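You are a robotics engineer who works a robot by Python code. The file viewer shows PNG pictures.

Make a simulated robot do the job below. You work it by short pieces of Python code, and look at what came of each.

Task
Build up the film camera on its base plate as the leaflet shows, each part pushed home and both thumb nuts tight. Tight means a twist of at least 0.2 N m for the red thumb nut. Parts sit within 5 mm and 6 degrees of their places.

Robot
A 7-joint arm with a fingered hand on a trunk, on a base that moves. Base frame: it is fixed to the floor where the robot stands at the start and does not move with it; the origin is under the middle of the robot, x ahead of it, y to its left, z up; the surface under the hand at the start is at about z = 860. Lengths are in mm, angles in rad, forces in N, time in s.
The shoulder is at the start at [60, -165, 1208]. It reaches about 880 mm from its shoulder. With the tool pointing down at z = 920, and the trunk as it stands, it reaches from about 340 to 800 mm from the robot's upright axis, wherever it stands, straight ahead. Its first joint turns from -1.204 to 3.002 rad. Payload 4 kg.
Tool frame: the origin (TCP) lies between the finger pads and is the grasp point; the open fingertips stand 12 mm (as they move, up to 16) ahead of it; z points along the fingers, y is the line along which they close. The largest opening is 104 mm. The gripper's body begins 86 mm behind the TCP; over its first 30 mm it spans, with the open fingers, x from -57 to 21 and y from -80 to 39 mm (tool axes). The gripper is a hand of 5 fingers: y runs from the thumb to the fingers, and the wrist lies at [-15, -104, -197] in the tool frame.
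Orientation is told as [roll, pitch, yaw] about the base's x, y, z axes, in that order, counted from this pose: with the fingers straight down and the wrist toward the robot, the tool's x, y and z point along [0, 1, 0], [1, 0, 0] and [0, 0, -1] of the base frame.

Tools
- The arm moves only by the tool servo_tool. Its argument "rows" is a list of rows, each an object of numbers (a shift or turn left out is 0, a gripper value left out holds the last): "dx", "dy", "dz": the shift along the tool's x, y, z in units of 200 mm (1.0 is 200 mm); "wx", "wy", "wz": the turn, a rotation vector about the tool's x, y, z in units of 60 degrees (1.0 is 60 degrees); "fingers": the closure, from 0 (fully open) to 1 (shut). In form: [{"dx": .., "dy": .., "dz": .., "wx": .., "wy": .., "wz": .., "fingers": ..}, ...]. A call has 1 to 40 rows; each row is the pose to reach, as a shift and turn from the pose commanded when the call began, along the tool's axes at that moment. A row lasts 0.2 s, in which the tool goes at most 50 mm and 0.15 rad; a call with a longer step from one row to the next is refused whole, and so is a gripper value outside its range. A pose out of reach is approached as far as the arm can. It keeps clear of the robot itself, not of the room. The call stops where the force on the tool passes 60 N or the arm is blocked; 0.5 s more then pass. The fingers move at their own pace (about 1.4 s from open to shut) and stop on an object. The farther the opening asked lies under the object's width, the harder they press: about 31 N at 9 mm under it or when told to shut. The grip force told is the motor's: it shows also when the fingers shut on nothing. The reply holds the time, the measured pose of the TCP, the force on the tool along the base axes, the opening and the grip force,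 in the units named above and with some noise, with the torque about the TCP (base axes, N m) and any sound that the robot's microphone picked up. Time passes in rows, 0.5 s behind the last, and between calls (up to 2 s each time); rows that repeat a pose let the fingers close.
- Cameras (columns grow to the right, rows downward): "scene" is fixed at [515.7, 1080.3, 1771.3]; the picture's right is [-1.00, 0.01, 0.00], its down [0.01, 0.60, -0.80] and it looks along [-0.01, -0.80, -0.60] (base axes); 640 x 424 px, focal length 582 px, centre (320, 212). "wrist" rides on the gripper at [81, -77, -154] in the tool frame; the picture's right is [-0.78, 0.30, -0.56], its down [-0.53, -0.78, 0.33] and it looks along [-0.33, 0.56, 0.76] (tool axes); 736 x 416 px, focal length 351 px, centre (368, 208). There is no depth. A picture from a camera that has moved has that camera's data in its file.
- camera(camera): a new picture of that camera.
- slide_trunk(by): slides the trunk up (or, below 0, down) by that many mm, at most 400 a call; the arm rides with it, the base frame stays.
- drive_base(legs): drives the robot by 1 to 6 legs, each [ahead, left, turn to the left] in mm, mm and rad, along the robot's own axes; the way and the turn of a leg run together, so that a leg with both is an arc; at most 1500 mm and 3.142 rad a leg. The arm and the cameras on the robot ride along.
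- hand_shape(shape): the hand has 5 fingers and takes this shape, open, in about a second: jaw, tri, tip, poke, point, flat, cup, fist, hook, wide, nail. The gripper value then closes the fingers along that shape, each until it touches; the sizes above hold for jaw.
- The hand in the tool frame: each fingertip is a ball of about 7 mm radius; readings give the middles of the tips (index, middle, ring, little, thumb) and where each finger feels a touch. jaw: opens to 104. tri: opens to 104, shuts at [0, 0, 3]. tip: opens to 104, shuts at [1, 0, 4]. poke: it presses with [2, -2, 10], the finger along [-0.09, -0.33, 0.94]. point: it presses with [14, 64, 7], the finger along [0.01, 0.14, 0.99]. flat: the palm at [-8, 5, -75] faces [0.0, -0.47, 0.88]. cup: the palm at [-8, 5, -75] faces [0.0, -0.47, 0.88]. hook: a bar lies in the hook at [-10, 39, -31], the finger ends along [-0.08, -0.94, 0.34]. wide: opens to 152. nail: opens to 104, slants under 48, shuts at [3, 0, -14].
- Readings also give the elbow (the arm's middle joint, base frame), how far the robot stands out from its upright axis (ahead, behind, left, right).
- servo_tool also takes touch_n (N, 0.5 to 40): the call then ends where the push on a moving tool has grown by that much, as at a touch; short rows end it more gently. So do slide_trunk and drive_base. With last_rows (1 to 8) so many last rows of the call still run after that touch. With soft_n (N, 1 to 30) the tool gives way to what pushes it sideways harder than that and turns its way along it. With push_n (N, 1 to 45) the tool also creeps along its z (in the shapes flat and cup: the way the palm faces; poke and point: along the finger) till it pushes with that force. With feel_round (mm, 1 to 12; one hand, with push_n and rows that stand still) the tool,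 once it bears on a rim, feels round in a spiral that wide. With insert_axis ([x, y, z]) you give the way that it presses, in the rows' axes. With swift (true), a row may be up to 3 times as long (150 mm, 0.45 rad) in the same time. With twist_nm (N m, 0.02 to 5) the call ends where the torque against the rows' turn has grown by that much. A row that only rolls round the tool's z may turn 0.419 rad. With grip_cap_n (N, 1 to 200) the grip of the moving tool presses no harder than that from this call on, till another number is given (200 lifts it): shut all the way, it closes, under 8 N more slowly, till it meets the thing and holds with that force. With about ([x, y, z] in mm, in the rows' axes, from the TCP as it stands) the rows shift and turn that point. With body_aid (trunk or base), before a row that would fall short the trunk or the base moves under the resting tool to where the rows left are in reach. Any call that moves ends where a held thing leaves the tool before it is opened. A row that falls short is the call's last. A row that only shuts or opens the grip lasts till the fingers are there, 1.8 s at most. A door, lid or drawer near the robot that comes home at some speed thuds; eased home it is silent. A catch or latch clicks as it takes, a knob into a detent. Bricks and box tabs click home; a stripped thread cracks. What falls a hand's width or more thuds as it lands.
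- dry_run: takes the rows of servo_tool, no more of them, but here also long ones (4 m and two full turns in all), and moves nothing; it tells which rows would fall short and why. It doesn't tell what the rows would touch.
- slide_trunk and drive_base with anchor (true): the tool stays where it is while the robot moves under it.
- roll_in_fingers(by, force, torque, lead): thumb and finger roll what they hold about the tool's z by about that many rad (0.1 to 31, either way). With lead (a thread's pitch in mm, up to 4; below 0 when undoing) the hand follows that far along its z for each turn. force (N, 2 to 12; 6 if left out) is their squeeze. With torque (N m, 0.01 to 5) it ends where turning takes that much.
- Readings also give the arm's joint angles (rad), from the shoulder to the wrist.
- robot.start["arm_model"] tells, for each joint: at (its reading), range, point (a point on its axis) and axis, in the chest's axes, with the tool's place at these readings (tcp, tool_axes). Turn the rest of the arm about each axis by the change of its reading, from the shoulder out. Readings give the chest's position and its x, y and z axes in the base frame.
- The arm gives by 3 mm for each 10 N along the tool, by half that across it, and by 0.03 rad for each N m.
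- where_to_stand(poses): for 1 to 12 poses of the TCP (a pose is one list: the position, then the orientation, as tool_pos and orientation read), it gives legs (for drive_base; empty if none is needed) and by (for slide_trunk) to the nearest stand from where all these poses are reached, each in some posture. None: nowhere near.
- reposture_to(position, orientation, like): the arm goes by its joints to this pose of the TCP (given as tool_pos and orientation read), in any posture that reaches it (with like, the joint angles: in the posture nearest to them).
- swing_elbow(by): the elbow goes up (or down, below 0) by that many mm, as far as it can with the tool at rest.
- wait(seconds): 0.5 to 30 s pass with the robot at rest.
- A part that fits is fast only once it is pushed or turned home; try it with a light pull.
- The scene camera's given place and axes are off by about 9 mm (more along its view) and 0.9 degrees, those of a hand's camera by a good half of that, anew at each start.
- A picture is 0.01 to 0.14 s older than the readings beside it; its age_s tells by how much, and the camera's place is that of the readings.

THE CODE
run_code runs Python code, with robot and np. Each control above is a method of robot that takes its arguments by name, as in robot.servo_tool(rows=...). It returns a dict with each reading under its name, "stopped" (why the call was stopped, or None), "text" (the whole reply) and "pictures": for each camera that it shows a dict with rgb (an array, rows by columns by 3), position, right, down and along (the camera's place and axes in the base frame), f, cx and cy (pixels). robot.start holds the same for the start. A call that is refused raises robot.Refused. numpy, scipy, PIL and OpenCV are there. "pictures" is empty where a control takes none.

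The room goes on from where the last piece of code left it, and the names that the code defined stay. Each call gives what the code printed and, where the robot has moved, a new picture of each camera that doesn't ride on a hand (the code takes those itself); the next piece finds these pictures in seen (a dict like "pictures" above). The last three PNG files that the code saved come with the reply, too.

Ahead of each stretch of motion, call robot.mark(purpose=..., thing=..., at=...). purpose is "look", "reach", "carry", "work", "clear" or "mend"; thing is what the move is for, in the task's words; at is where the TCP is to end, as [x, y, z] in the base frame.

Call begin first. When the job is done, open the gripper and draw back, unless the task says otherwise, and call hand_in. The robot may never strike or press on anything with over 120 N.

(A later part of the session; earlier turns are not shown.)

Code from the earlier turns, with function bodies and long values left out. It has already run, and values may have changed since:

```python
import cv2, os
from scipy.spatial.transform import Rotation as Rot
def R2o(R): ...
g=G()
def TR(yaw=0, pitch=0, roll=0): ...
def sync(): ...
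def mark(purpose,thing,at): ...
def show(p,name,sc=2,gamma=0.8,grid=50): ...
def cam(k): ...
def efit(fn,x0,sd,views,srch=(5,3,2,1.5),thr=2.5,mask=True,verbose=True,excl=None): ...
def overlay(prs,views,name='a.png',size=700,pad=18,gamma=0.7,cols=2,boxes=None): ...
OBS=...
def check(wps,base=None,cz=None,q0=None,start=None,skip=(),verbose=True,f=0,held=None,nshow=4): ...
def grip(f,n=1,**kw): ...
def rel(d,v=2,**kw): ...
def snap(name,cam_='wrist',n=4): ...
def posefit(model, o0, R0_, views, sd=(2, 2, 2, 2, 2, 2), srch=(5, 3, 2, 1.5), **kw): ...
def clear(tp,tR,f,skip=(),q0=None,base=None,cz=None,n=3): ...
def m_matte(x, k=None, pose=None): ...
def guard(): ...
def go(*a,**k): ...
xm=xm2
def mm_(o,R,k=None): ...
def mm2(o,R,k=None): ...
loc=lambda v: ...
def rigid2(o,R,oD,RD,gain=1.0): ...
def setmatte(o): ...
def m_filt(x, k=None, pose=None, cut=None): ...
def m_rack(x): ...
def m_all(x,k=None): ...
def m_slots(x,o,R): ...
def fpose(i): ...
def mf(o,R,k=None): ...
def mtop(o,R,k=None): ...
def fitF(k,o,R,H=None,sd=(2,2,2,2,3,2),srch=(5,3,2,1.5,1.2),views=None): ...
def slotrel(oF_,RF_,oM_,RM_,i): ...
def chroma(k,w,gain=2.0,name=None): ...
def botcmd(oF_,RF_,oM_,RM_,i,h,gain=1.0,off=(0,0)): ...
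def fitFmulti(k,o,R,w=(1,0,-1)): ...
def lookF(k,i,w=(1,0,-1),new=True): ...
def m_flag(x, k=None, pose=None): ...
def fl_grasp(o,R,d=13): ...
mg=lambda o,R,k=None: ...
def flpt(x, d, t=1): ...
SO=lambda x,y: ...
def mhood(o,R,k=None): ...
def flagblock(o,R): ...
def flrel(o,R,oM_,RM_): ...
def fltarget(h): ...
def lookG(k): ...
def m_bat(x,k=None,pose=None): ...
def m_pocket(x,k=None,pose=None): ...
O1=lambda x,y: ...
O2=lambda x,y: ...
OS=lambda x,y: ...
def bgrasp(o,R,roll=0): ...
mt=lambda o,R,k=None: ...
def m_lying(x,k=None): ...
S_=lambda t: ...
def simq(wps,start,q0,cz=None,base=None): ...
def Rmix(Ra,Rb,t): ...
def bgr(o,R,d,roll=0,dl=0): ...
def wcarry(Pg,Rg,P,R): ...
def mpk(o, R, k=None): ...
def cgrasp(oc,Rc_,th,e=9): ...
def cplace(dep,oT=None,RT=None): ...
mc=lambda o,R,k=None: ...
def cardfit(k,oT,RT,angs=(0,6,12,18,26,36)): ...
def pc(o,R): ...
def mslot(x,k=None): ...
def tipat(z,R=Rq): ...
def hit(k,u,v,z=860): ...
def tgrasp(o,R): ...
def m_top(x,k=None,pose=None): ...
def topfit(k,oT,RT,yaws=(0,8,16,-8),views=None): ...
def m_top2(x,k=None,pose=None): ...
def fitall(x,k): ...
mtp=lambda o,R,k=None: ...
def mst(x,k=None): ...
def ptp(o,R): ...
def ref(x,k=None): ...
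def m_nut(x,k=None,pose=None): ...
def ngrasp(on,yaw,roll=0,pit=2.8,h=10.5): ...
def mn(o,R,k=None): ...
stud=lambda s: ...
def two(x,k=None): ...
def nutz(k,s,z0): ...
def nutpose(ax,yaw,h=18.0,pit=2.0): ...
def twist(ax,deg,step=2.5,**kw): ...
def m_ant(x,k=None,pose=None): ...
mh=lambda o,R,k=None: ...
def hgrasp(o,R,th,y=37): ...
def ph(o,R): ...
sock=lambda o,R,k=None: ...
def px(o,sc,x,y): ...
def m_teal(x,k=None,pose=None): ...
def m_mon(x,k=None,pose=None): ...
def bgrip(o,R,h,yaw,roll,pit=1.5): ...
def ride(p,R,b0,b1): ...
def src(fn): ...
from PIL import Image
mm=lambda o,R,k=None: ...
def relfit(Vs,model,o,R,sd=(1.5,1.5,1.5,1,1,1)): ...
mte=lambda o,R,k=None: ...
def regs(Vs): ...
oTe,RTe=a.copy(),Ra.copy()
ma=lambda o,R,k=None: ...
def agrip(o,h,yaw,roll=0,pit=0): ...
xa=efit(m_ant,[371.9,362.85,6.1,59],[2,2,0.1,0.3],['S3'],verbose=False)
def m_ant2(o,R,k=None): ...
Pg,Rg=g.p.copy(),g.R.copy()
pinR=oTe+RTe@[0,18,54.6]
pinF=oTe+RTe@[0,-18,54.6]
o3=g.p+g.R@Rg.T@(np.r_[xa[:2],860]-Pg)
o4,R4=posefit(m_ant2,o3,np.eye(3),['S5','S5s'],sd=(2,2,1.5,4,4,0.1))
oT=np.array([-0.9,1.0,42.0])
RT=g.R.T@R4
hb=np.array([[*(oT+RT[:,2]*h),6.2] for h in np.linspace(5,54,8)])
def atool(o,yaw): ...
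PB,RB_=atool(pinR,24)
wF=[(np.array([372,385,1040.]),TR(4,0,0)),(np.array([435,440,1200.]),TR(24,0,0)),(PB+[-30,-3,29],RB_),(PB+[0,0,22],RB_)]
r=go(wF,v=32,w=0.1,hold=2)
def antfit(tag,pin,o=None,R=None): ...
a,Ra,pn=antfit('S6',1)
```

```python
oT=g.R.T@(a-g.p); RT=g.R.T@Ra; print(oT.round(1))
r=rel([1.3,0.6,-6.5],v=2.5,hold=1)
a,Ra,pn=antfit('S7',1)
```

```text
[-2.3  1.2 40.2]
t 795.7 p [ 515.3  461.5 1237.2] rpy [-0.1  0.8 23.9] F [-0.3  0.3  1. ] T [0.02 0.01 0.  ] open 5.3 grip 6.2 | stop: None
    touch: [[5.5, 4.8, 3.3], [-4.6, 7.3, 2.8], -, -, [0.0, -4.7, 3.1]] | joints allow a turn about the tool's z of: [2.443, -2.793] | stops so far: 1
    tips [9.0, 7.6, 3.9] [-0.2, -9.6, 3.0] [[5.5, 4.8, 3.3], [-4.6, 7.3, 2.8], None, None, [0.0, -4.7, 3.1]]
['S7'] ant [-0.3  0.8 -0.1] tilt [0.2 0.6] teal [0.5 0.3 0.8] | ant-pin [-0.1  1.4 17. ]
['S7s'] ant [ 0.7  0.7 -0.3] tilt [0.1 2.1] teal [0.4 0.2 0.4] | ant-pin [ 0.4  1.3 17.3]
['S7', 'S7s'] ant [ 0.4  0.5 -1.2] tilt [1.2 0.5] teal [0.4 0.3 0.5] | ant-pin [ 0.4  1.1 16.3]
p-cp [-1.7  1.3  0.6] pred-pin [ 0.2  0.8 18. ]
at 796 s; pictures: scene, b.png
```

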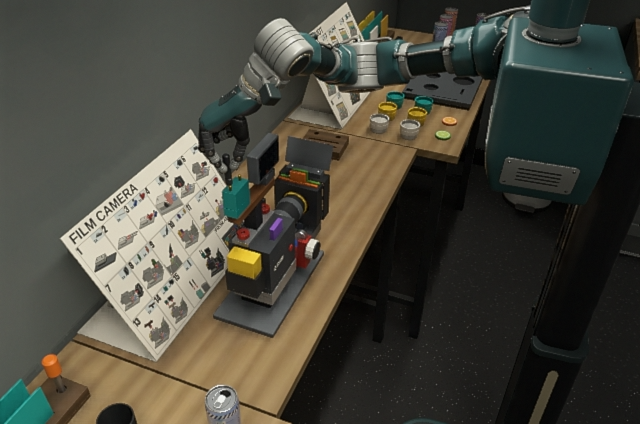

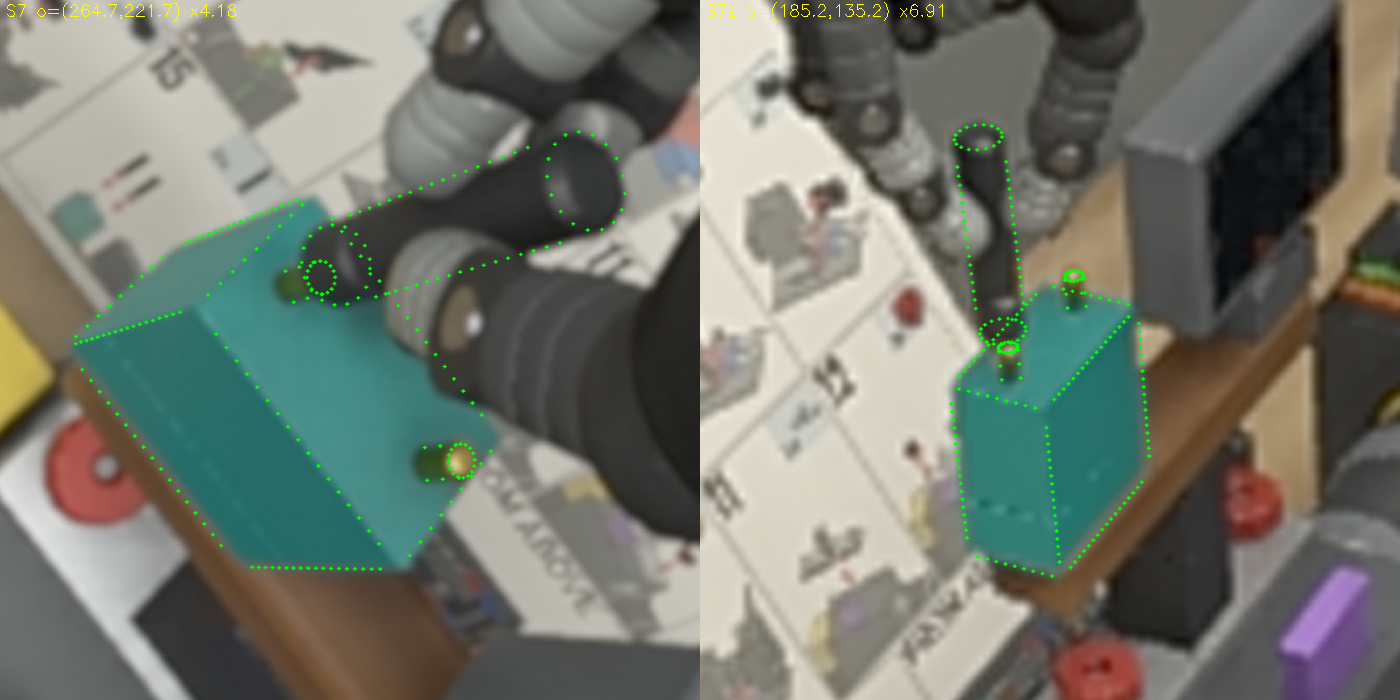

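```python
oT=0.5*(oT+g.R.T@(a-g.p)); print(oT.round(1))
mark('work','antenna',PB)
c=g.cp.copy()
r=go([(c+[-0.8,-0.7,-2],g.cR),(c+[-0.8,-0.7,-19],g.cR)],v=1.6,rnd=1,ease=False,touch_n=2)
if r['stopped']: sync()
a,Ra,pn=antfit('S8',1)
```

```text
[-2.1  1.5 40.7]
t 798.6 p [ 514.8  460.2 1222.2] rpy [-0.1  0.8 23.9] F [-0.3 -0.   1.1] T [-0.01  0.03  0.02] open 5.4 grip 6.9 | stop: stopped in row 12: the force on the tool changed by as much as was asked; the commanded pose now lies on the row's line, as far along as the tool got
    touch: [[5.7, 3.7, 4.5], [-4.0, 5.8, 4.9], -, -, [0.5, -5.3, 2.7]] | joints allow a turn about the tool's z of: [2.443, -2.967] | heard: snap | stops so far: 1 | stopped in row 12: the force on the tool changed by as much as was asked; the commanded pose now lies on the row's line, as far along as the tool got
['S8'] ant [ 0.   0.3 -0.1] tilt [-0.4  0.7] teal [ 0.4 -0.4  0.4] | ant-pin [-0.2  0.3  1.9]
['S8s'] ant [1.  0.4 0.1] tilt [-1.   2.2] teal [ 0.5  0.5 -0.2] | ant-pin [ 0.2 -0.4  2.7]
['S8', 'S8s'] ant [ 0.8  0.  -1.1] tilt [0.2 0.5] teal [ 0.9 -0.6 -0.7] | ant-pin [-0.   0.2  2.1]
p-cp [0. 0. 0.] pred-pin [-0.1 -0.2  2.4]
at 799 s; pictures: scene, b.png
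```

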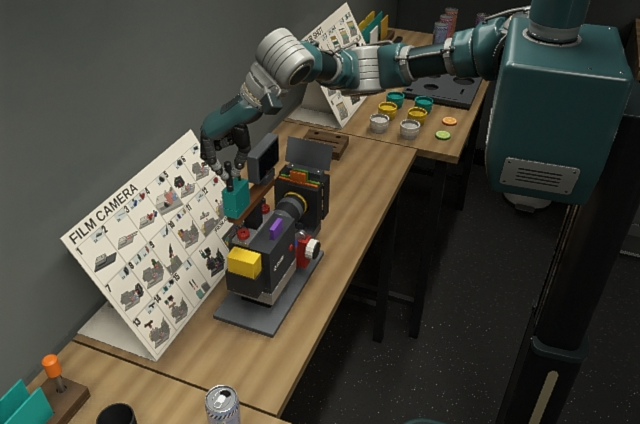

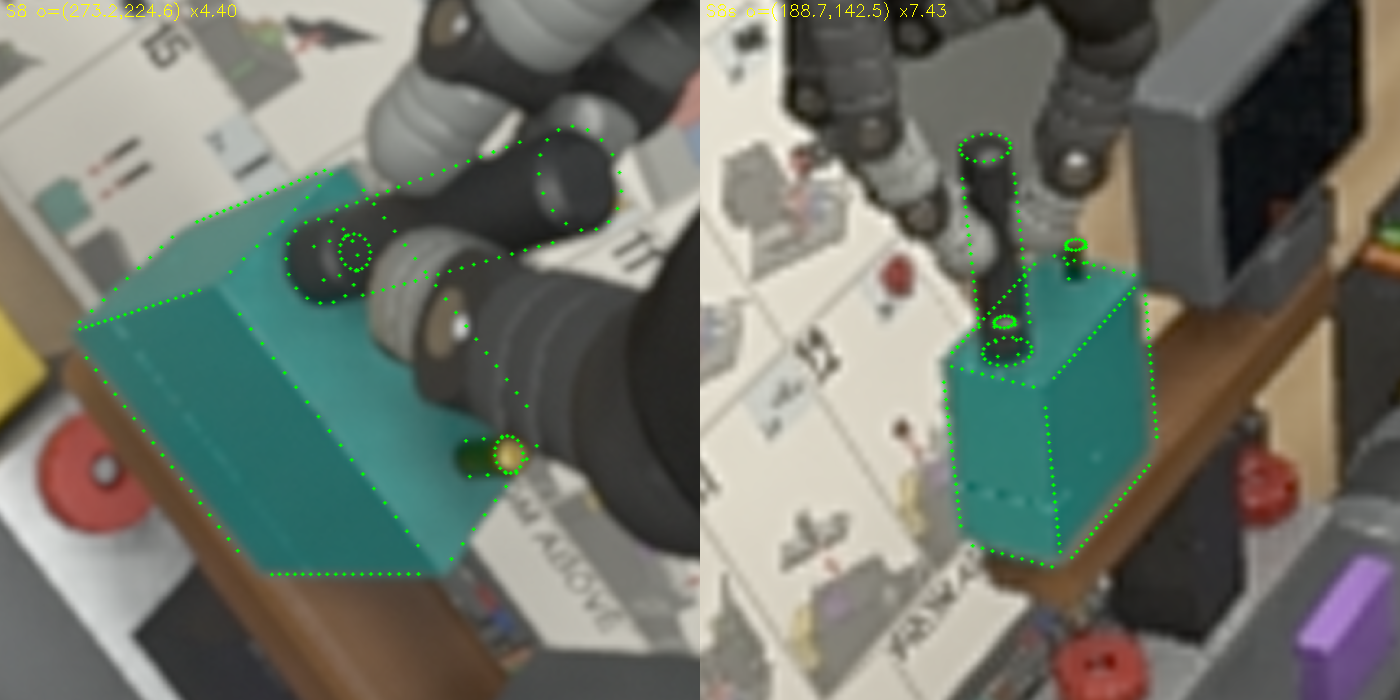

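```python
aR=np.array([516.9,458.9,1179.2])
OBS['ant1']=(aR,np.eye(3),[-6,-6,0],[6,6,59])
A2=np.array([623.9,139.7,860.]); PA2,RA2=agrip(A2,39,78)
c=g.cp.copy(); Rc=g.cR.copy()
wG=[(c-Rc[:,0]*12+[0,0,14],Rc),(c-Rc[:,0]*60+[0,0,32],TR(30,0,0)),(np.array([625,200,1205.]),TR(62,0,0)),(np.array([636,135,1080.]),TR(78,0,0)),(PA2+[0,0,48],RA2)]
q=check(wG,f=0.68,nshow=5); print(simq(wG,(g.cp,g.cR),g.q))
check([(PA2,RA2)],start=wG[-1],q0=q,f=0.7)
go(wG+[(PA2,RA2)],v=35,w=0.1,dry=True)
```

```text
ik err 0.000 margin (0.33, 6) q [ 0.81  0.6  -0.81  0.86  1.59 -1.17 -1.37] elbow [ 307.   -8. 1223.]
    arm [('flag', 30, 23, 0.96), ('matte', 60, 22, 0.96), ('flagb', 65, 23, 0.96), ('ant1', 69, 22, 0.0), ('green', 92, 22, 0.96)]
    hand [('ant1', 6, 0, 0.0), ('ant2', 24, 13, 0.96), ('mon', 28, 52, 0.2), ('tealp', 33, 0, 0.0), ('leaflet', 39, 18, 0.96)]
(array([ 0.81576203,  0.60007006, -0.81695754,  0.86491195,  1.5998498 ,
       -1.17184583, -1.3741641 ]), {'err': np.float64(0.0), 'm': np.float64(0.34), 'j': 6, 'step': np.float64(0.2), 'q2': np.float64(0.76), 'q6': np.float64(1.17), 'n': 18})
ik err 0.000 margin (0.62, 4) q [ 0.81  0.5  -0.8   0.65  1.61 -1.13 -1.53] elbow [ 316.   21. 1212.]
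    arm [('flag', 32, 23, 0.0), ('flagb', 50, 23, 0.75), ('matte', 54, 23, 0.75), ('ant2', 61, 22, 0.75)]
    hand [('ant2', 7, 13, 0.25), ('leaflet', 27, 18, 0.75), ('table', 30, 0, 0.75), ('matte', 47, 10, 0.0)]
20 rows: every row is in reach
fingertips at the last pose, as now bent (base frame): [[625.0, -102.0, 899.0], [641.0, -109.0, 900.0], [646.0, -131.0, 968.0], [655.0, -138.0, 973.0], [622.0, -121.0, 900.0]]
at 799 s; pictures: scene
```

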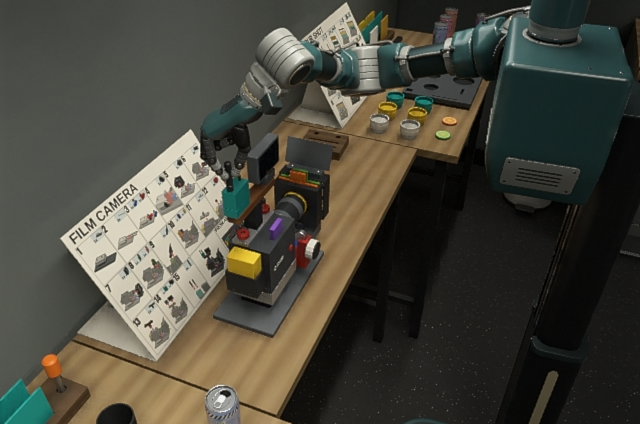

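```python
PA2,RA2=agrip(A2,39,81)
wG=[(c-Rc[:,0]*12+[0,0,14],Rc),(c-Rc[:,0]*60+[0,0,32],TR(30,0,0)),(np.array([625,200,1205.]),TR(62,0,0)),(np.array([636,132,1080.]),TR(81,0,0)),(PA2+[0,0,48],RA2)]
check(wG,f=0.66,nshow=3)
mark('clear','antenna',wG[1][0])
r=grip(0.66,n=1)
if r['opening']>28:
    mark('reach','second antenna',PA2)
    r=go(wG,v=33,w=0.1,hold=2)
    snap('V1'); snap('V1s','scene')
    print(g.cp.round(1))
    xa=efit(m_ant,[623.9,139.7,6.1,59],[2,2,0.1,0.3],['V1']); 
    overlay(m_ant2(np.r_[xa[:2],860],np.eye(3)),['V1'],'b.png',pad=60)
    show(cam('V1'),'a.png')
```

```text
ik err 0.000 margin (0.33, 6) q [ 0.83  0.58 -0.82  0.82  1.6  -1.21 -1.44] elbow [ 313.   -2. 1225.]
    arm [('flag', 35, 23, 0.96), ('matte', 62, 22, 0.96), ('ant1', 69, 22, 0.0)]
    hand [('ant1', 7, 0, 0.0), ('ant2', 24, 13, 0.96), ('mon', 28, 52, 0.2)]
t 800.3 p [ 514.8  460.5 1221.7] rpy [-0.1  0.8 23.9] F [-0.   0.1 -0.2] T [-0.04 -0.01  0.  ] open 34.8 grip 0.0 | stop: None
    mean force: [0.06, 0.11, 0.6] | joints allow a turn about the tool's z of: [2.443, -2.967] | stops so far: 1
t 805.8 p [621.8 136.1 951. ] rpy [ 0.1  0.3 80.6] F [ 0.2 -0.9  0.6] T [ 0.05  0.04 -0.02] open 35.2 grip 0.0 | stop: None
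    mean force: [-0.1, -0.18, 0.04] | joints allow a turn about the tool's z of: [3.491, -0.524] | stops so far: 1
[623.5 138.4 950.4]
fit [624.6, 139.33, 6.08, 59.0] 
 +- [0.42, 0.29, 0.1, 0.6] {'V1': 46} rms 0.32
at 806 s; pictures: scene, b.png, a.png
```

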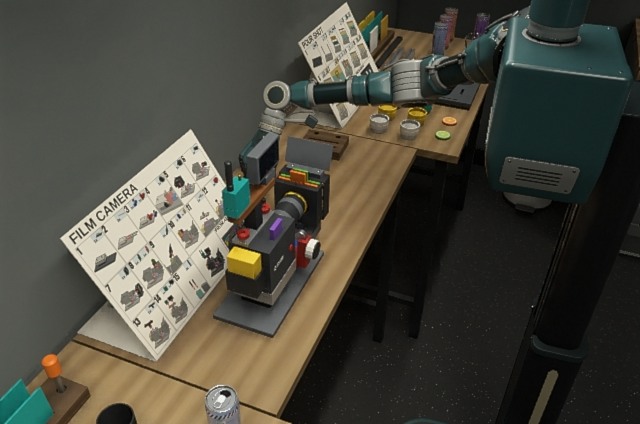

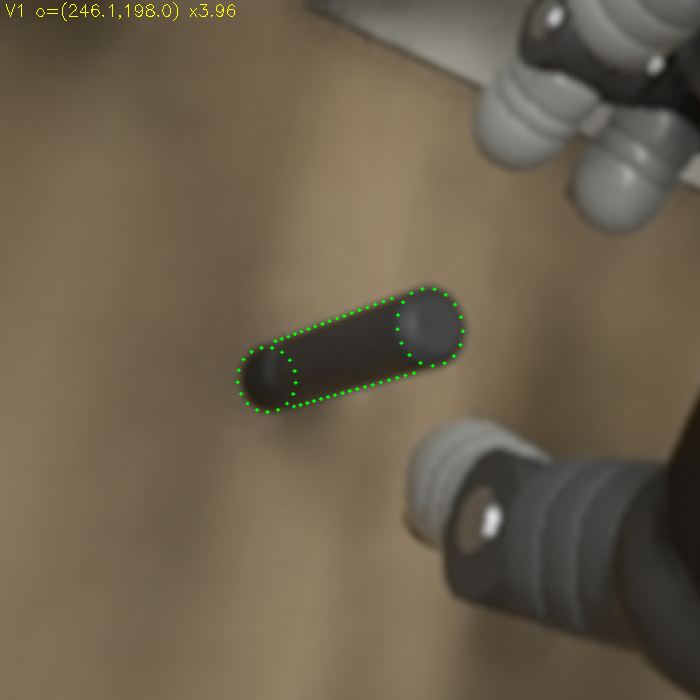

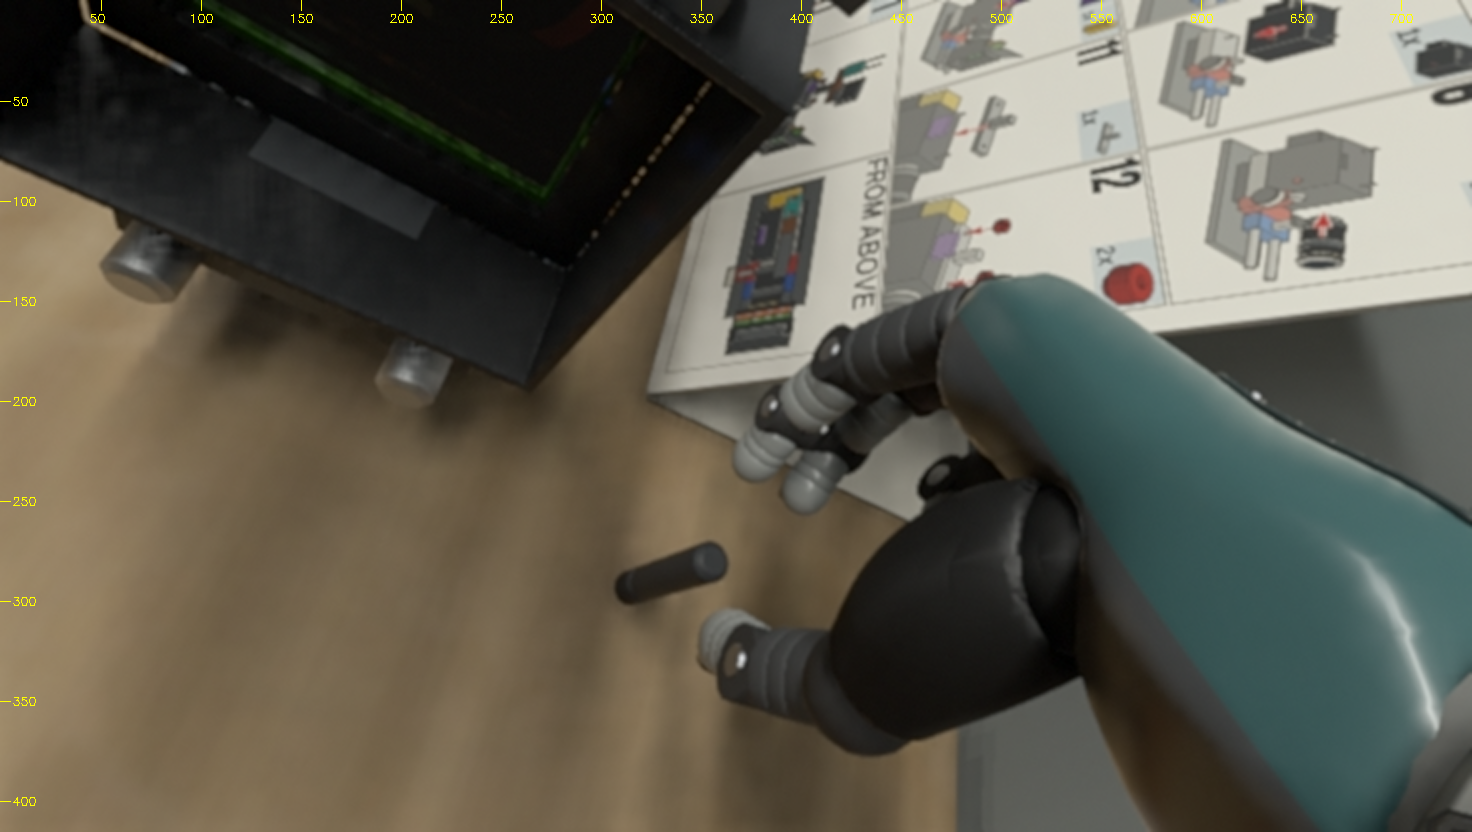

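```python
mmb=lambda o,R,k=None:m_matte(xm,k,(o,R))
for V in (['V1'],['S1'],['Q1s'],['V1s'],['O4'],['V1','S1','Q1s','O4']):
    a_,Ra_=posefit(mmb,g.matte[0],g.matte[1],V,sd=(1,3,1,0.5,0.5,0.5),verbose=False)
    print(V,a_.round(1),Rot.from_matrix(Ra_).as_rotvec(degrees=True).round(1))
overlay(mmb(a_,Ra_),['V1','S1','Q1s','O4'],'b.png',size=600)
```

```text
['V1'] [497.7 249.3 910.5] [0.4 0.2 0.1]
['S1'] [497.6 246.5 912.1] [ 0.5 -0.2  0.4]
['Q1s'] [496.6 249.9 912.5] [ 0.9 -0.2  0.4]
['V1s'] [496.6 250.  912.4] [ 1.  -0.2  0.5]
['O4'] [497.6 247.9 911.7] [-0.1 -0.5  0.3]
['V1', 'S1', 'Q1s', 'O4'] [496.8 248.2 912.4] [ 0.6 -0.2  0.8]
at 806 s; pictures: b.png
```

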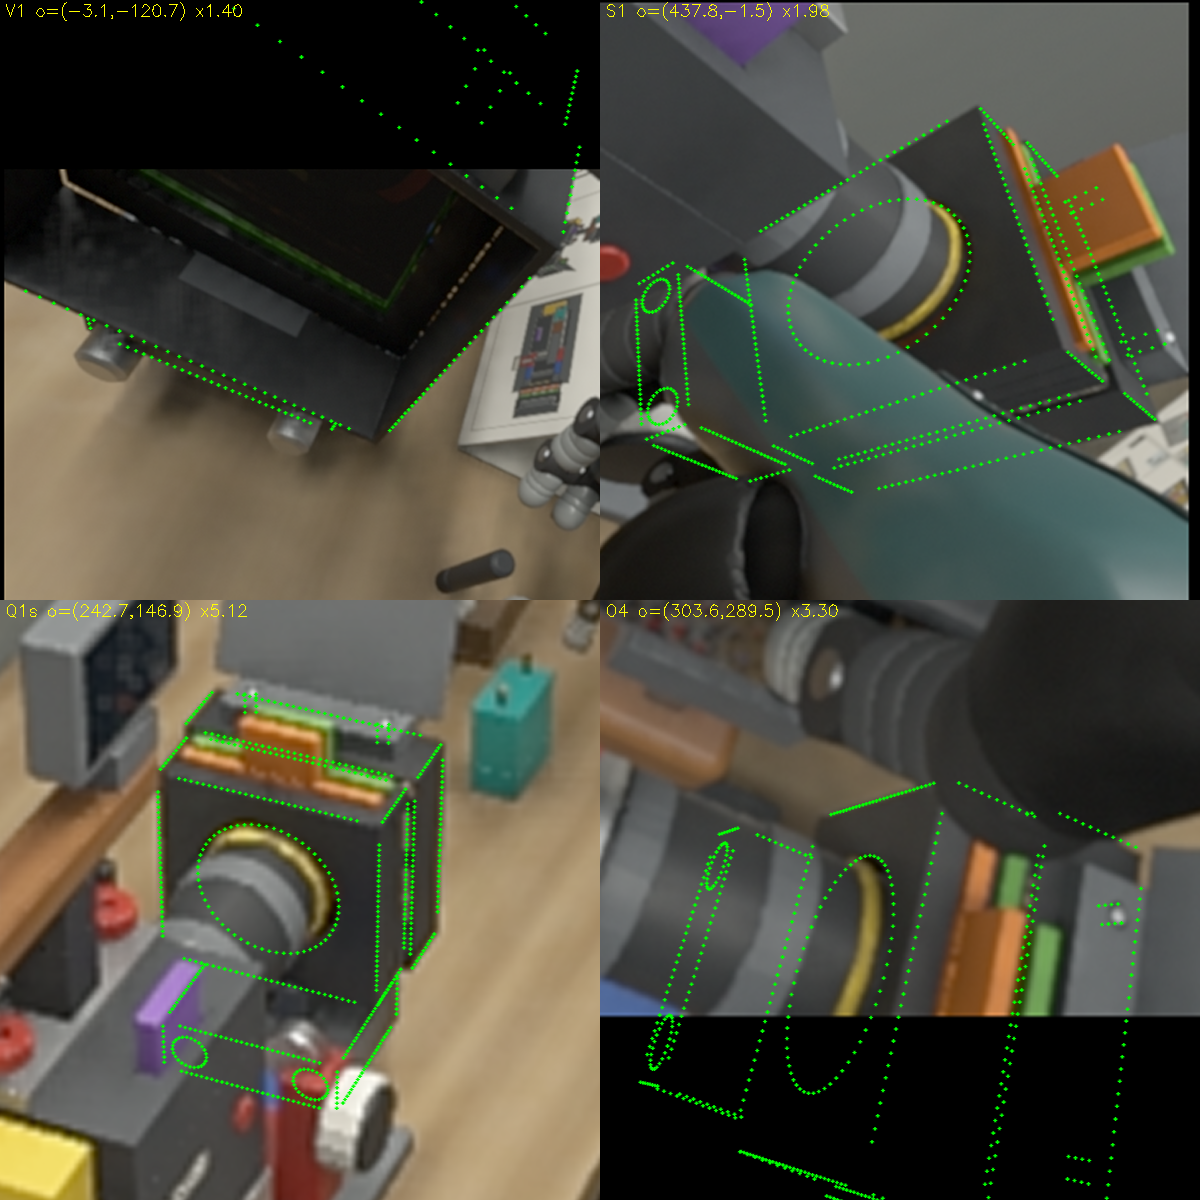

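```python
A2=np.array([624.4,139.4,860]); PA2,RA2=agrip(A2,39,81)
off=g.p-g.cp; print(off.round(1),PA2.round(1))
mark('reach','second antenna',PA2)
r=go([(PA2-off*[1,1,0]*0.5,RA2)],f=0.72,v=12,hold=1,touch_n=5)
snap('V2')
xa=efit(m_ant,[624.4,139.4,6.1,59],[2,2,0.1,0.3],['V2'],verbose=False)
print(xa.round(2),'in tool',(g.R.T@(np.r_[xa[:2],899]-g.p)).round(1),(g.R.T@(np.r_[A2[:2],899]-g.p)).round(1), r['fingertips'], (g.p-g.cp).round(1))
overlay(m_ant2(np.r_[xa[:2],860],np.eye(3)),['V2'],'b.png',pad=40)
```

```text
[-1.7 -2.3  0.6] [624.  138.1 902.4]
t 808.4 p [623.8 139.5 903.8] rpy [ 0.1  0.3 80.6] F [-0.  -0.4 -1. ] T [ 0.01  0.03 -0.02] open 29.5 grip 0.1 | stop: None
    joints allow a turn about the tool's z of: [3.316, -0.175] | stops so far: 1
[624.11 140.71   6.13  59.02] in tool [-0.1  1.2  4.8] [-0.6 -0.   4.8] [[8.0, 22.1, 3.4], [-9.1, 21.5, 4.2], [-24.1, -7.6, -56.2], [-36.2, -8.3, -62.3], [0.1, -23.5, 3.2]] [-1.   0.2  1.4]
at 808 s; pictures: scene, b.png
```

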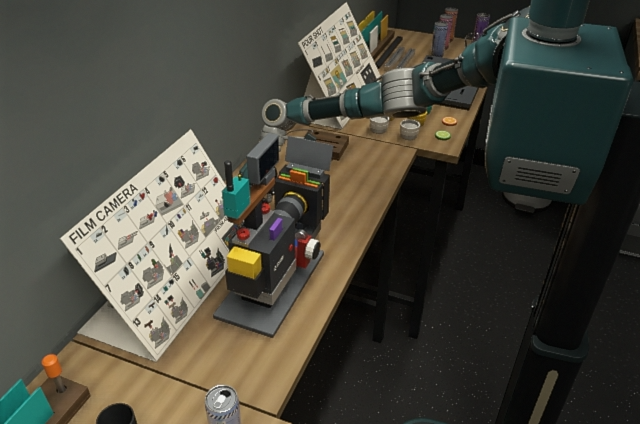

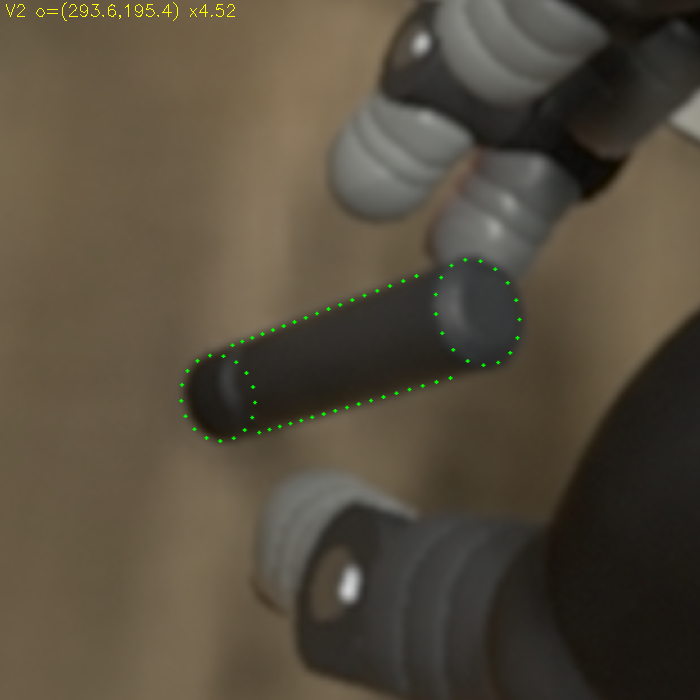

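```python
r=grip(1.0,n=3,grip_cap_n=7)
print(r['fingertips'])
Pg,Rg=g.p.copy(),g.R.copy()
tc=r.get('touch')
if 2<r['opening']<9 and tc and tc[0] and tc[1] and tc[4]:
    mark('carry','second antenna',agrip(pinF,39,24)[0])
    r=go([(g.cp+[0,0,30],g.cR)],v=14,grip_cap_n=9,hold=1)
    snap('V3')
    o3=g.p+g.R@Rg.T@(np.r_[xa[:2],860]-Pg)
    o4,R4=posefit(m_ant2,o3,np.eye(3),['V3'],sd=(1.5,1.5,0.7,2,2,0.1))
    print((g.R.T@(o4-g.p)).round(1),(g.R.T@(o4+R4[:,2]*40-g.p)).round(1),R4[:,2].round(3))
    overlay(m_ant2(o4,R4),['V3'],'b.png',pad=40)
```

```text
t 810.5 p [623.6 139.6 903.6] rpy [ 0.2  0.3 80.6] F [-0.8 -0.6 -0.4] T [-0.02 -0.03 -0.02] open 2.7 grip 6.6 | stop: None
    mean force: [0.14, 0.07, 0.01] | touch: [[5.5, 4.7, 4.6], [-3.9, 2.7, 3.9], -, -, [1.6, -5.4, 3.3]] | joints allow a turn about the tool's z of: [3.316, -0.175] | stops so far: 1
[[9.1, 9.3, 3.9], [-7.7, 5.8, 4.6], [-25.1, -6.8, -63.3], [-35.9, -8.5, -68.3], [0.6, -12.1, 3.2]]
t 811.8 p [624.  140.6 934.2] rpy [ 0.2  0.4 80.6] F [-0.6 -0.5 -0.5] T [-0.02 -0.04 -0.01] open 1.2 grip 9.0 | stop: None
    touch: [[7.5, 6.2, 4.6], [-4.2, 2.4, 3.2], -, -, [0.7, -4.9, 3.4]] | joints allow a turn about the tool's z of: [3.491, -0.349] | stops so far: 1
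fit [0.22, -0.94, 0.12, -1.67, -1.78, -0.0] 
 +- [0.74, 0.55, 1.35, 2.74, 3.16, 0.2] {'V3': 20} rms 0.50
[-0.8  0.5 43.5] [0.8 1.2 3.5] [-0.031  0.029  0.999]
at 812 s; pictures: scene, b.png
```

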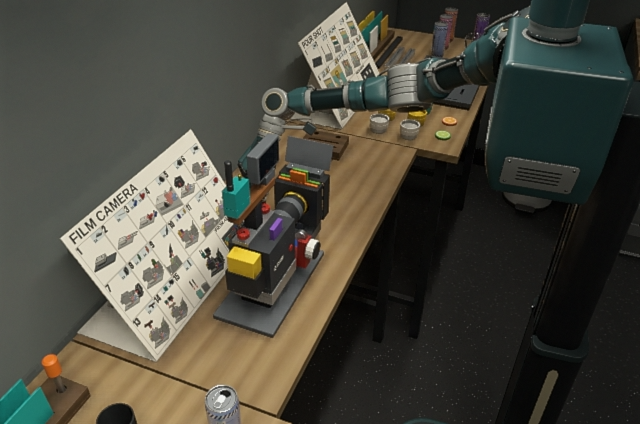

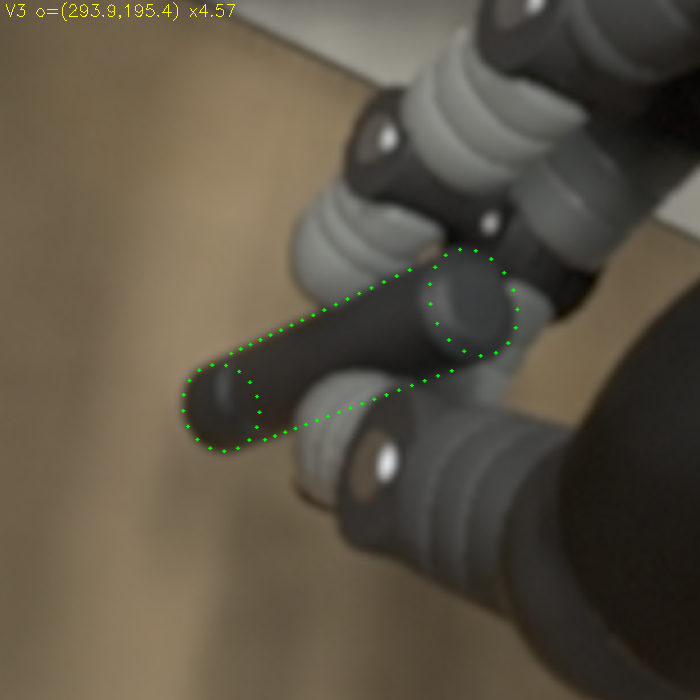

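```python
print(g.last['fingertips'])
r=go([(g.cp+[0,0,10],g.cR)],v=4,grip_cap_n=6,hold=1)
print(r['fingertips'])
snap('V4')
oT=g.R.T@(o4+[0,0,10]-g.p)*0+np.array([-0.8,0.5,43.5]); RT=g.R.T@R4
o5,R5=posefit(m_ant2,g.p+g.R@oT,R4,['V4'],sd=(1.5,1.5,0.5,2,2,0.1))
print((g.R.T@(o5-g.p)).round(1),(g.R.T@(o5+R5[:,2]*40-g.p)).round(1),R5[:,2].round(3))
ims=[]
for k in ('S5','V3','V4'):
    p=cam(k); A=np.clip(p.get('flt',p['rgb']),0,255).astype(np.float32)[205:335,315:435]
    A=cv2.resize(A,None,fx=4,fy=4,interpolation=cv2.INTER_CUBIC); A=np.ascontiguousarray((255*(np.clip(A,0,255)/255)**0.6).astype(np.uint8))
    for x in range(0,120,20): cv2.line(A,(x*4,0),(x*4,A.shape[0]),(255,255,0),1)
    for y in range(0,130,20): cv2.line(A,(0,y*4),(A.shape[1],y*4),(255,255,0),1)
    ims.append(A)
Image.fromarray(np.hstack(ims)).save('a.png')
```

```text
[[8.8, 9.8, 4.9], [-9.4, 3.9, 3.9], [-25.6, -4.2, -65.0], [-36.7, -6.2, -70.0], [0.1, -10.2, 3.1]]
t 813.2 p [624.6 139.4 943.1] rpy [ 0.3  0.3 80.6] F [-0.9  0.4  1.1] T [ 0.   -0.05  0.03] open 1.0 grip 6.1 | stop: None
    touch: [[6.6, 5.8, 4.2], [-4.0, 3.1, 3.8], -, -, [1.5, -5.1, 3.2]] | joints allow a turn about the tool's z of: [3.491, -0.349] | stops so far: 1
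[[8.8, 9.8, 4.9], [-9.4, 3.9, 3.9], [-24.5, -4.3, -64.7], [-36.7, -6.2, -70.0], [-0.8, -11.7, 2.8]]
fit [-0.78, 0.76, 0.05, -0.28, -0.41, 0.0] 
 +- [0.61, 0.47, 0.98, 2.73, 3.1, 0.2] {'V4': 21} rms 0.40
[ 0.1  1.1 43.5] [2.  2.  3.5] [-0.038  0.034  0.999]
at 813 s; pictures: scene, a.png
```

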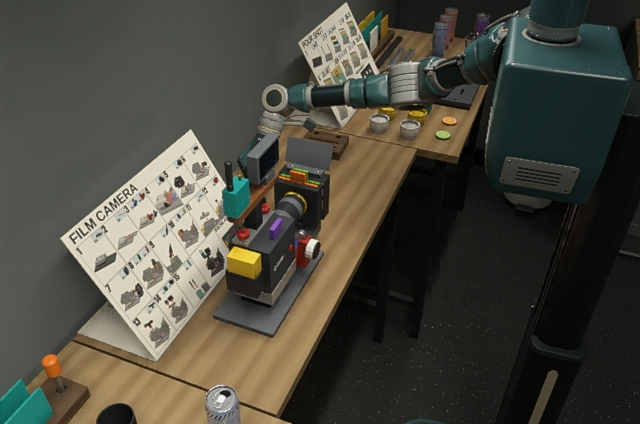

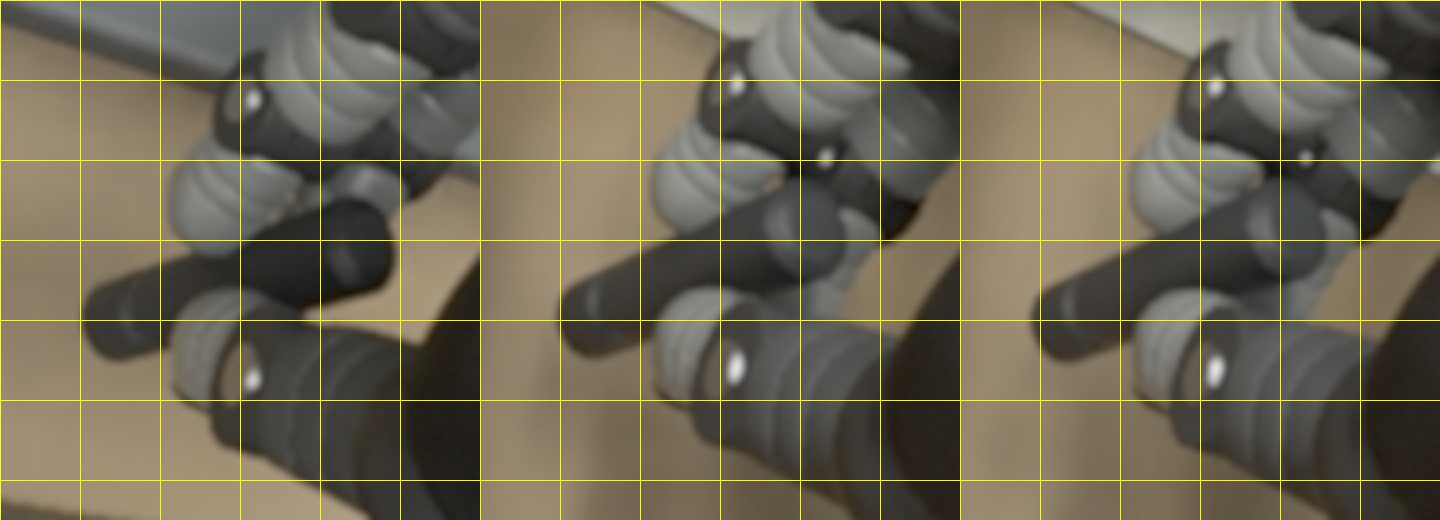

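```python
oT=np.array([-0.2,0.9,43.3]); RT=g.R.T@R5
hb=np.array([[*(oT+RT[:,2]*h),6.2] for h in np.linspace(5,54,8)])
pinF=np.array([517.2,423.0,1179.3])
PB,RB_=atool(pinF,20); print(PB.round(1),np.degrees(R2o(RB_)).round(1))
wH=[(np.array([636,132,1090.]),g.cR),(np.array([632,200,1215.]),TR(62,0,0)),(np.array([585,385,1255.]),Rmix(TR(62,0,0),RB_,0.85)),(PB+[28,-4,29],RB_),(PB+[0,0,22],RB_)]
q=check(wH,f=0.92,held=hb,skip=('ant2',),nshow=4); print(simq(wH+[(PB,RB_)],(g.cp,g.cR),g.q))
check([(PB,RB_)],start=wH[-1],q0=q,f=0.92,skip=('ant2',)); print(clear(PB,RB_,0.74,skip=('ant2',),q0=q)[1:])
go(wH,v=30,w=0.09,dry=True)
```

```text
[ 516.1  420.6 1222.5] [ 2.8 -1.2 20. ]
ik err 0.000 margin (0.32, 6) q [ 1.17  0.36 -1.02  1.93  0.74 -1.68  0.99] elbow [ 383.   77. 1294.]
    arm [('flag', 35, 23, 0.0), ('matte', 64, 22, 0.0), ('flagb', 70, 23, 0.0), ('leaflet', 93, 22, 0.0)]
    hand [('ant1', 12, 0, 0.96), ('leaflet', 41, 18, 0.0), ('tealp', 43, 0, 0.96), ('mon', 43, 13, 0.96)]
    held [('tealp', 10, 0, 0.96), ('teal', 21, 0, 0.96), ('ant1', 24, 4, 0.96), ('mon', 34, 0, 0.88)]
(array([ 1.13547343,  0.36922169, -1.05280272,  1.93226288,  0.70666773,
       -1.64264112,  0.99627521]), {'err': np.float64(0.0), 'm': np.float64(0.35), 'j': 6, 'step': np.float64(0.22), 'q2': np.float64(0.74), 'q6': np.float64(1.2), 'n': 19})
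ik err 0.000 margin (0.34, 6) q [ 1.13  0.37 -1.05  1.93  0.7  -1.65  0.99] elbow [ 378.   73. 1282.]
    arm [('ant1', 78, 22, 0.67), ('mon', 88, 22, 0.67), ('tealp', 108, 22, 0.67), ('teal', 116, 22, 0.67)]
    hand [('ant1', 11, 1, 0.33), ('tealp', 22, 0, 0.67), ('teal', 31, 13, 0.67), ('mon', 32, 52, 0.67)]
(np.float64(0.0), np.float64(0.36), [[(11, 'ant1'), (24, 'tealp'), (29, 'mon')], [(78, 'ant1'), (88, 'mon'), (108, 'tealp')]])
21 rows: every row is in reach
fingertips at the last pose, as now bent (base frame): [[649.0, 199.0, 1240.0], [642.0, 181.0, 1240.0], [632.0, 163.0, 1308.0], [629.0, 151.0, 1312.0], [628.0, 191.0, 1241.0]]
at 813 s; pictures: scene
```

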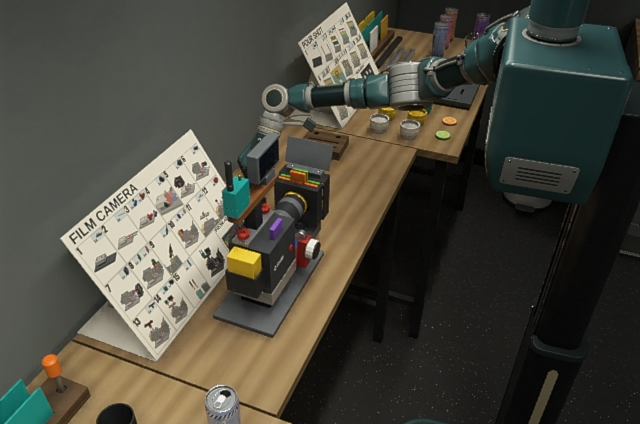

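```python
mark('carry','second antenna',PB)
r=go(wH,v=30,w=0.09,hold=2)
print(r['fingertips'])
a,Ra,pn=antfit('V5',-1)
```

```text
t 818.0 p [ 515.4  421.8 1243.6] rpy [ 2.6 -1.  20.1] F [-0.1 -0.1 -0.5] T [-0.01 -0.02 -0.02] open 0.0 grip 5.9 | stop: None
    mean force: [0.02, -0.06, 0.25] | touch: [[5.7, 6.0, 4.4], [-3.9, 3.9, 4.6], -, -, [0.1, -4.9, 3.8]] | joints allow a turn about the tool's z of: [2.443, -3.665] | stops so far: 1
[[8.8, 9.8, 4.9], [-9.0, 4.1, 5.6], [-24.5, -4.3, -64.7], [-36.7, -6.2, -70.0], [0.1, -11.3, 4.1]]
['V5'] ant [-0.1  0.9  0. ] tilt [-0.4 -0.7] teal [-0.6  0.1  0.5] | ant-pin [ 0.2  1.9 20.8]
['V5s'] ant [ 1.2 -0.4  1. ] tilt [-1.4  0.9] teal [0.4 0.1 0.4] | ant-pin [ 0.1  0.6 21.9]
['V5', 'V5s'] ant [0.  0.8 0.9] tilt [-0.  -0.5] teal [-0.3  0.   0.3] | ant-pin [ 0.2  1.7 21.8]
p-cp [-0.7  1.1 -0.9] pred-pin [-0.5  1.2 21.3]
at 818 s; pictures: scene, b.png
```

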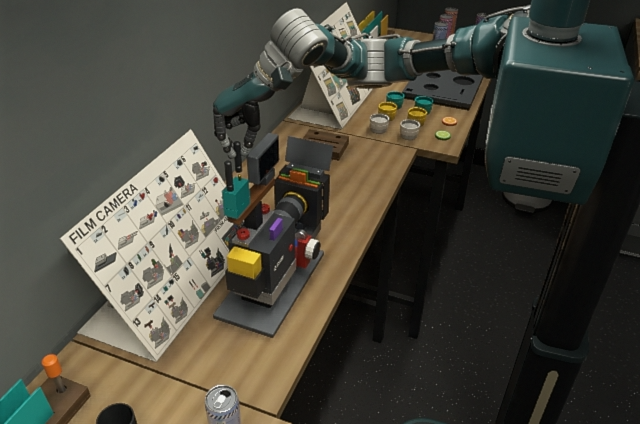

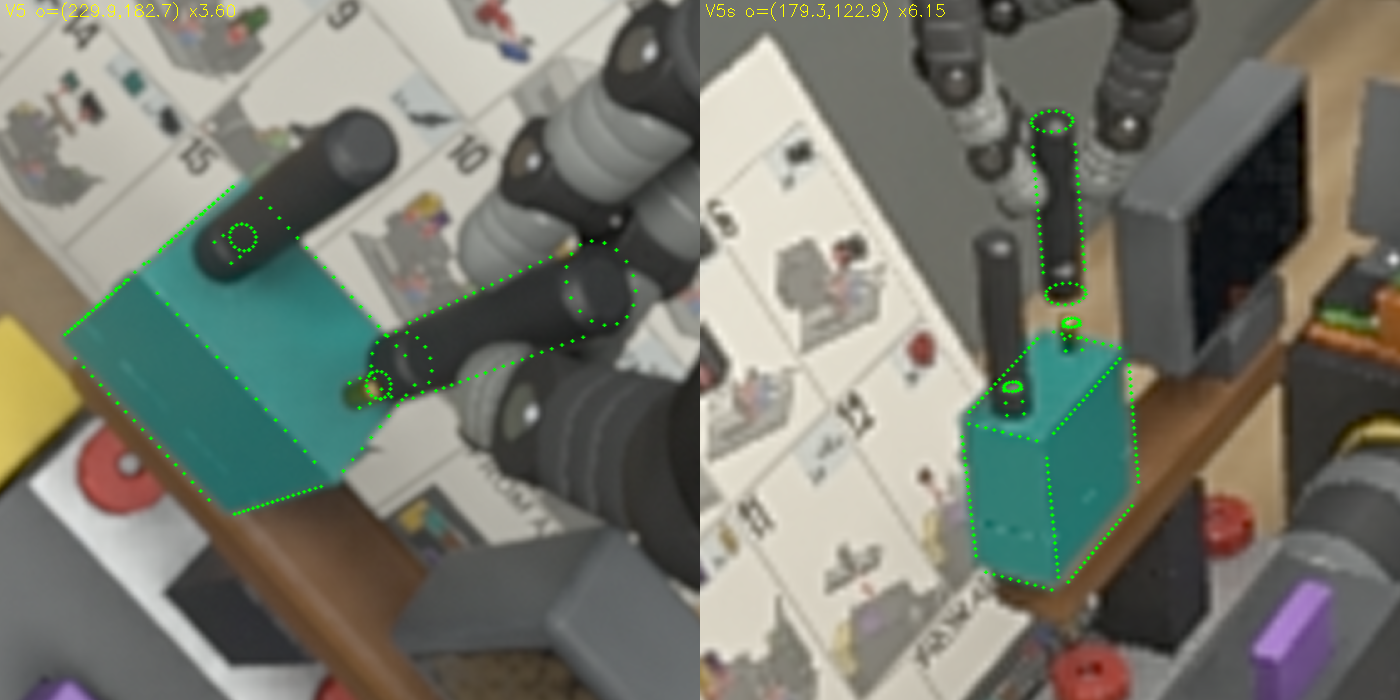

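```python
oT=g.R.T@(a-g.p); RT=g.R.T@Ra; print(oT.round(1))
r=rel([-0.5,-0.9,-7],v=2.5,hold=1)
a,Ra,pn=antfit('V6',-1)
```

```text
[ 0.6  1.2 42.5]
t 818.8 p [ 516.   420.6 1236.5] rpy [ 2.6 -1.  20.1] F [-1.4 -0.6 -0.7] T [-0.01  0.03  0.02] open 0.0 grip 6.2 | stop: None
    touch: [[6.4, 5.7, 5.0], [-4.3, 3.2, 4.9], -, -, [1.3, -4.6, 4.0]] | joints allow a turn about the tool's z of: [2.443, -3.665] | stops so far: 1
    tips [8.8, 9.8, 4.9] [0.1, -11.3, 4.1] [[6.4, 5.7, 5.0], [-4.3, 3.2, 4.9], None, None, [1.3, -4.6, 4.0]]
['V6'] ant [-0.7  0.2 -0.3] tilt [-0.3 -1.1] teal [-0.  -0.2  0. ] | ant-pin [-0.2  1.  14.7]
['V6s'] ant [ 0.8 -1.   1.3] tilt [-1.8  0.8] teal [0.4 0.1 0.4] | ant-pin [ 0.3 -0.4 15.9]
['V6', 'V6s'] ant [ 0.7 -0.6  1.3] tilt [-1.9  0.3] teal [ 0.2 -0.1 -0.2] | ant-pin [ 1.   0.2 16.5]
p-cp [ 0.4  0.9 -1. ] pred-pin [ 0.1  0.8 15.1]
at 819 s; pictures: scene, b.png
```

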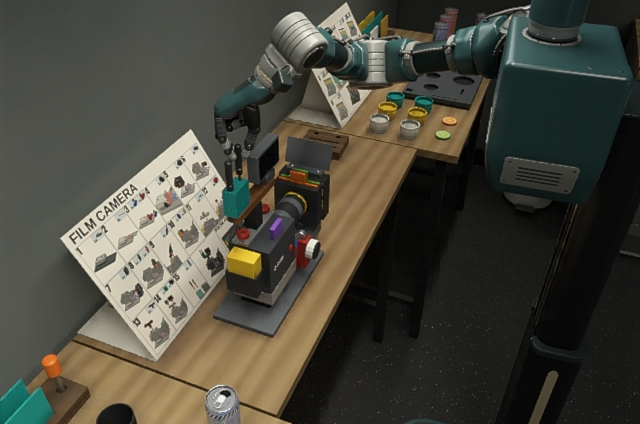

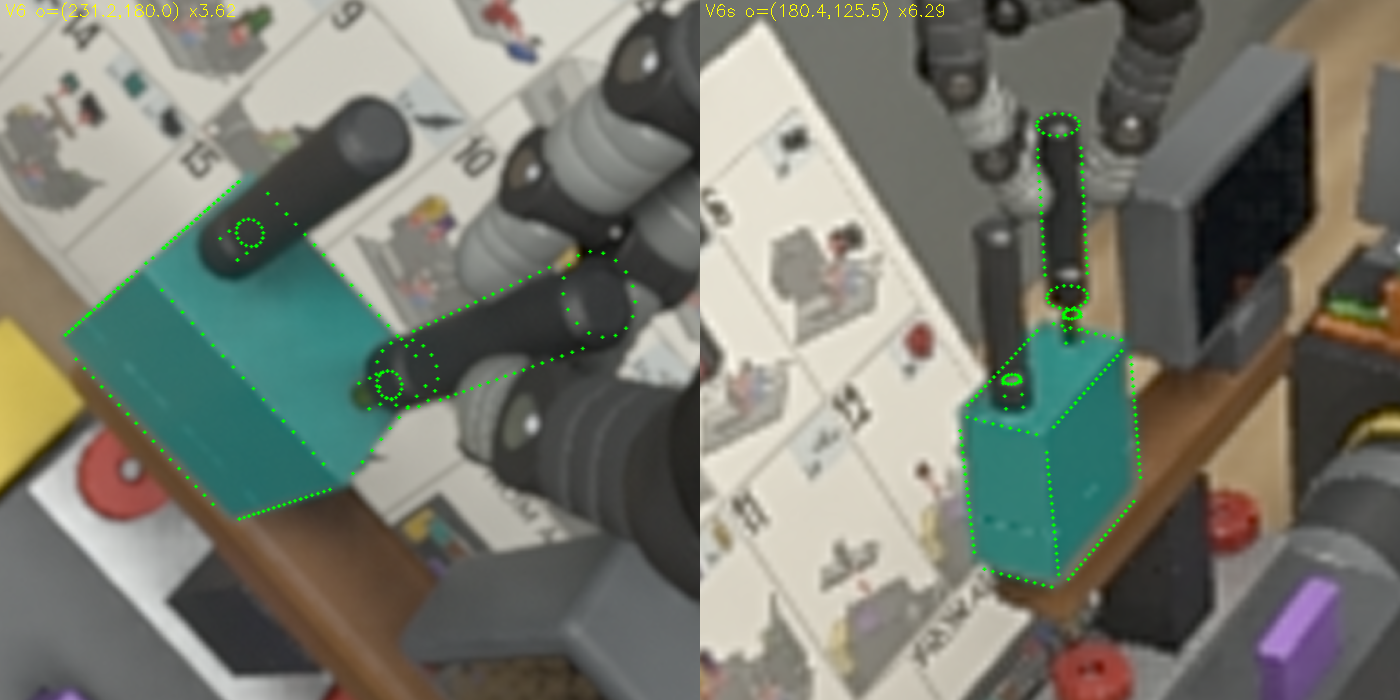

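```python
mark('work','second antenna',PB)
c=g.cp.copy()
r=go([(c+[-0.1,-0.2,-2],g.cR),(c+[-0.1,-0.2,-18],g.cR)],v=1.6,rnd=1,ease=False,touch_n=2.5)
if r['stopped']: sync()
a,Ra,pn=antfit('V7',-1)
```

```text
t 821.8 p [ 516.6  420.3 1222.8] rpy [ 2.6 -1.  20.1] F [ 1.1 -0.3  1.7] T [0.01 0.02 0.01] open 0.0 grip 6.2 | stop: stopped in row 12: the force on the tool changed by as much as was asked; the commanded pose now lies on the row's line, as far along as the tool got
    touch: [[7.5, 4.9, 4.7], [-4.1, 3.4, 5.0], -, -, [2.3, -5.1, 2.9]] | joints allow a turn about the tool's z of: [2.094, -3.665] | heard: snap | stops so far: 1 | stopped in row 12: the force on the tool changed by as much as was asked; the commanded pose now lies on the row's line, as far along as the tool got
['V7'] ant [-0.3 -0.3  0. ] tilt [ 0.1 -0.2] teal [ 0.4 -0.1  0.6] | ant-pin [0.4 0.2 0.7]
['V7s'] ant [ 0.2 -0.7  0.6] tilt [-1.4  2.1] teal [ 0.4  0.7 -0.3] | ant-pin [ 0.6 -0.9  2.3]
['V7', 'V7s'] ant [-0.2 -0.4  0.1] tilt [-0.5  0.8] teal [ 0.9 -0.1 -0.6] | ant-pin [-0.1  0.1  2. ]
p-cp [0. 0. 0.] pred-pin [0.8 0.5 1.4]
at 822 s; pictures: scene, b.png
```

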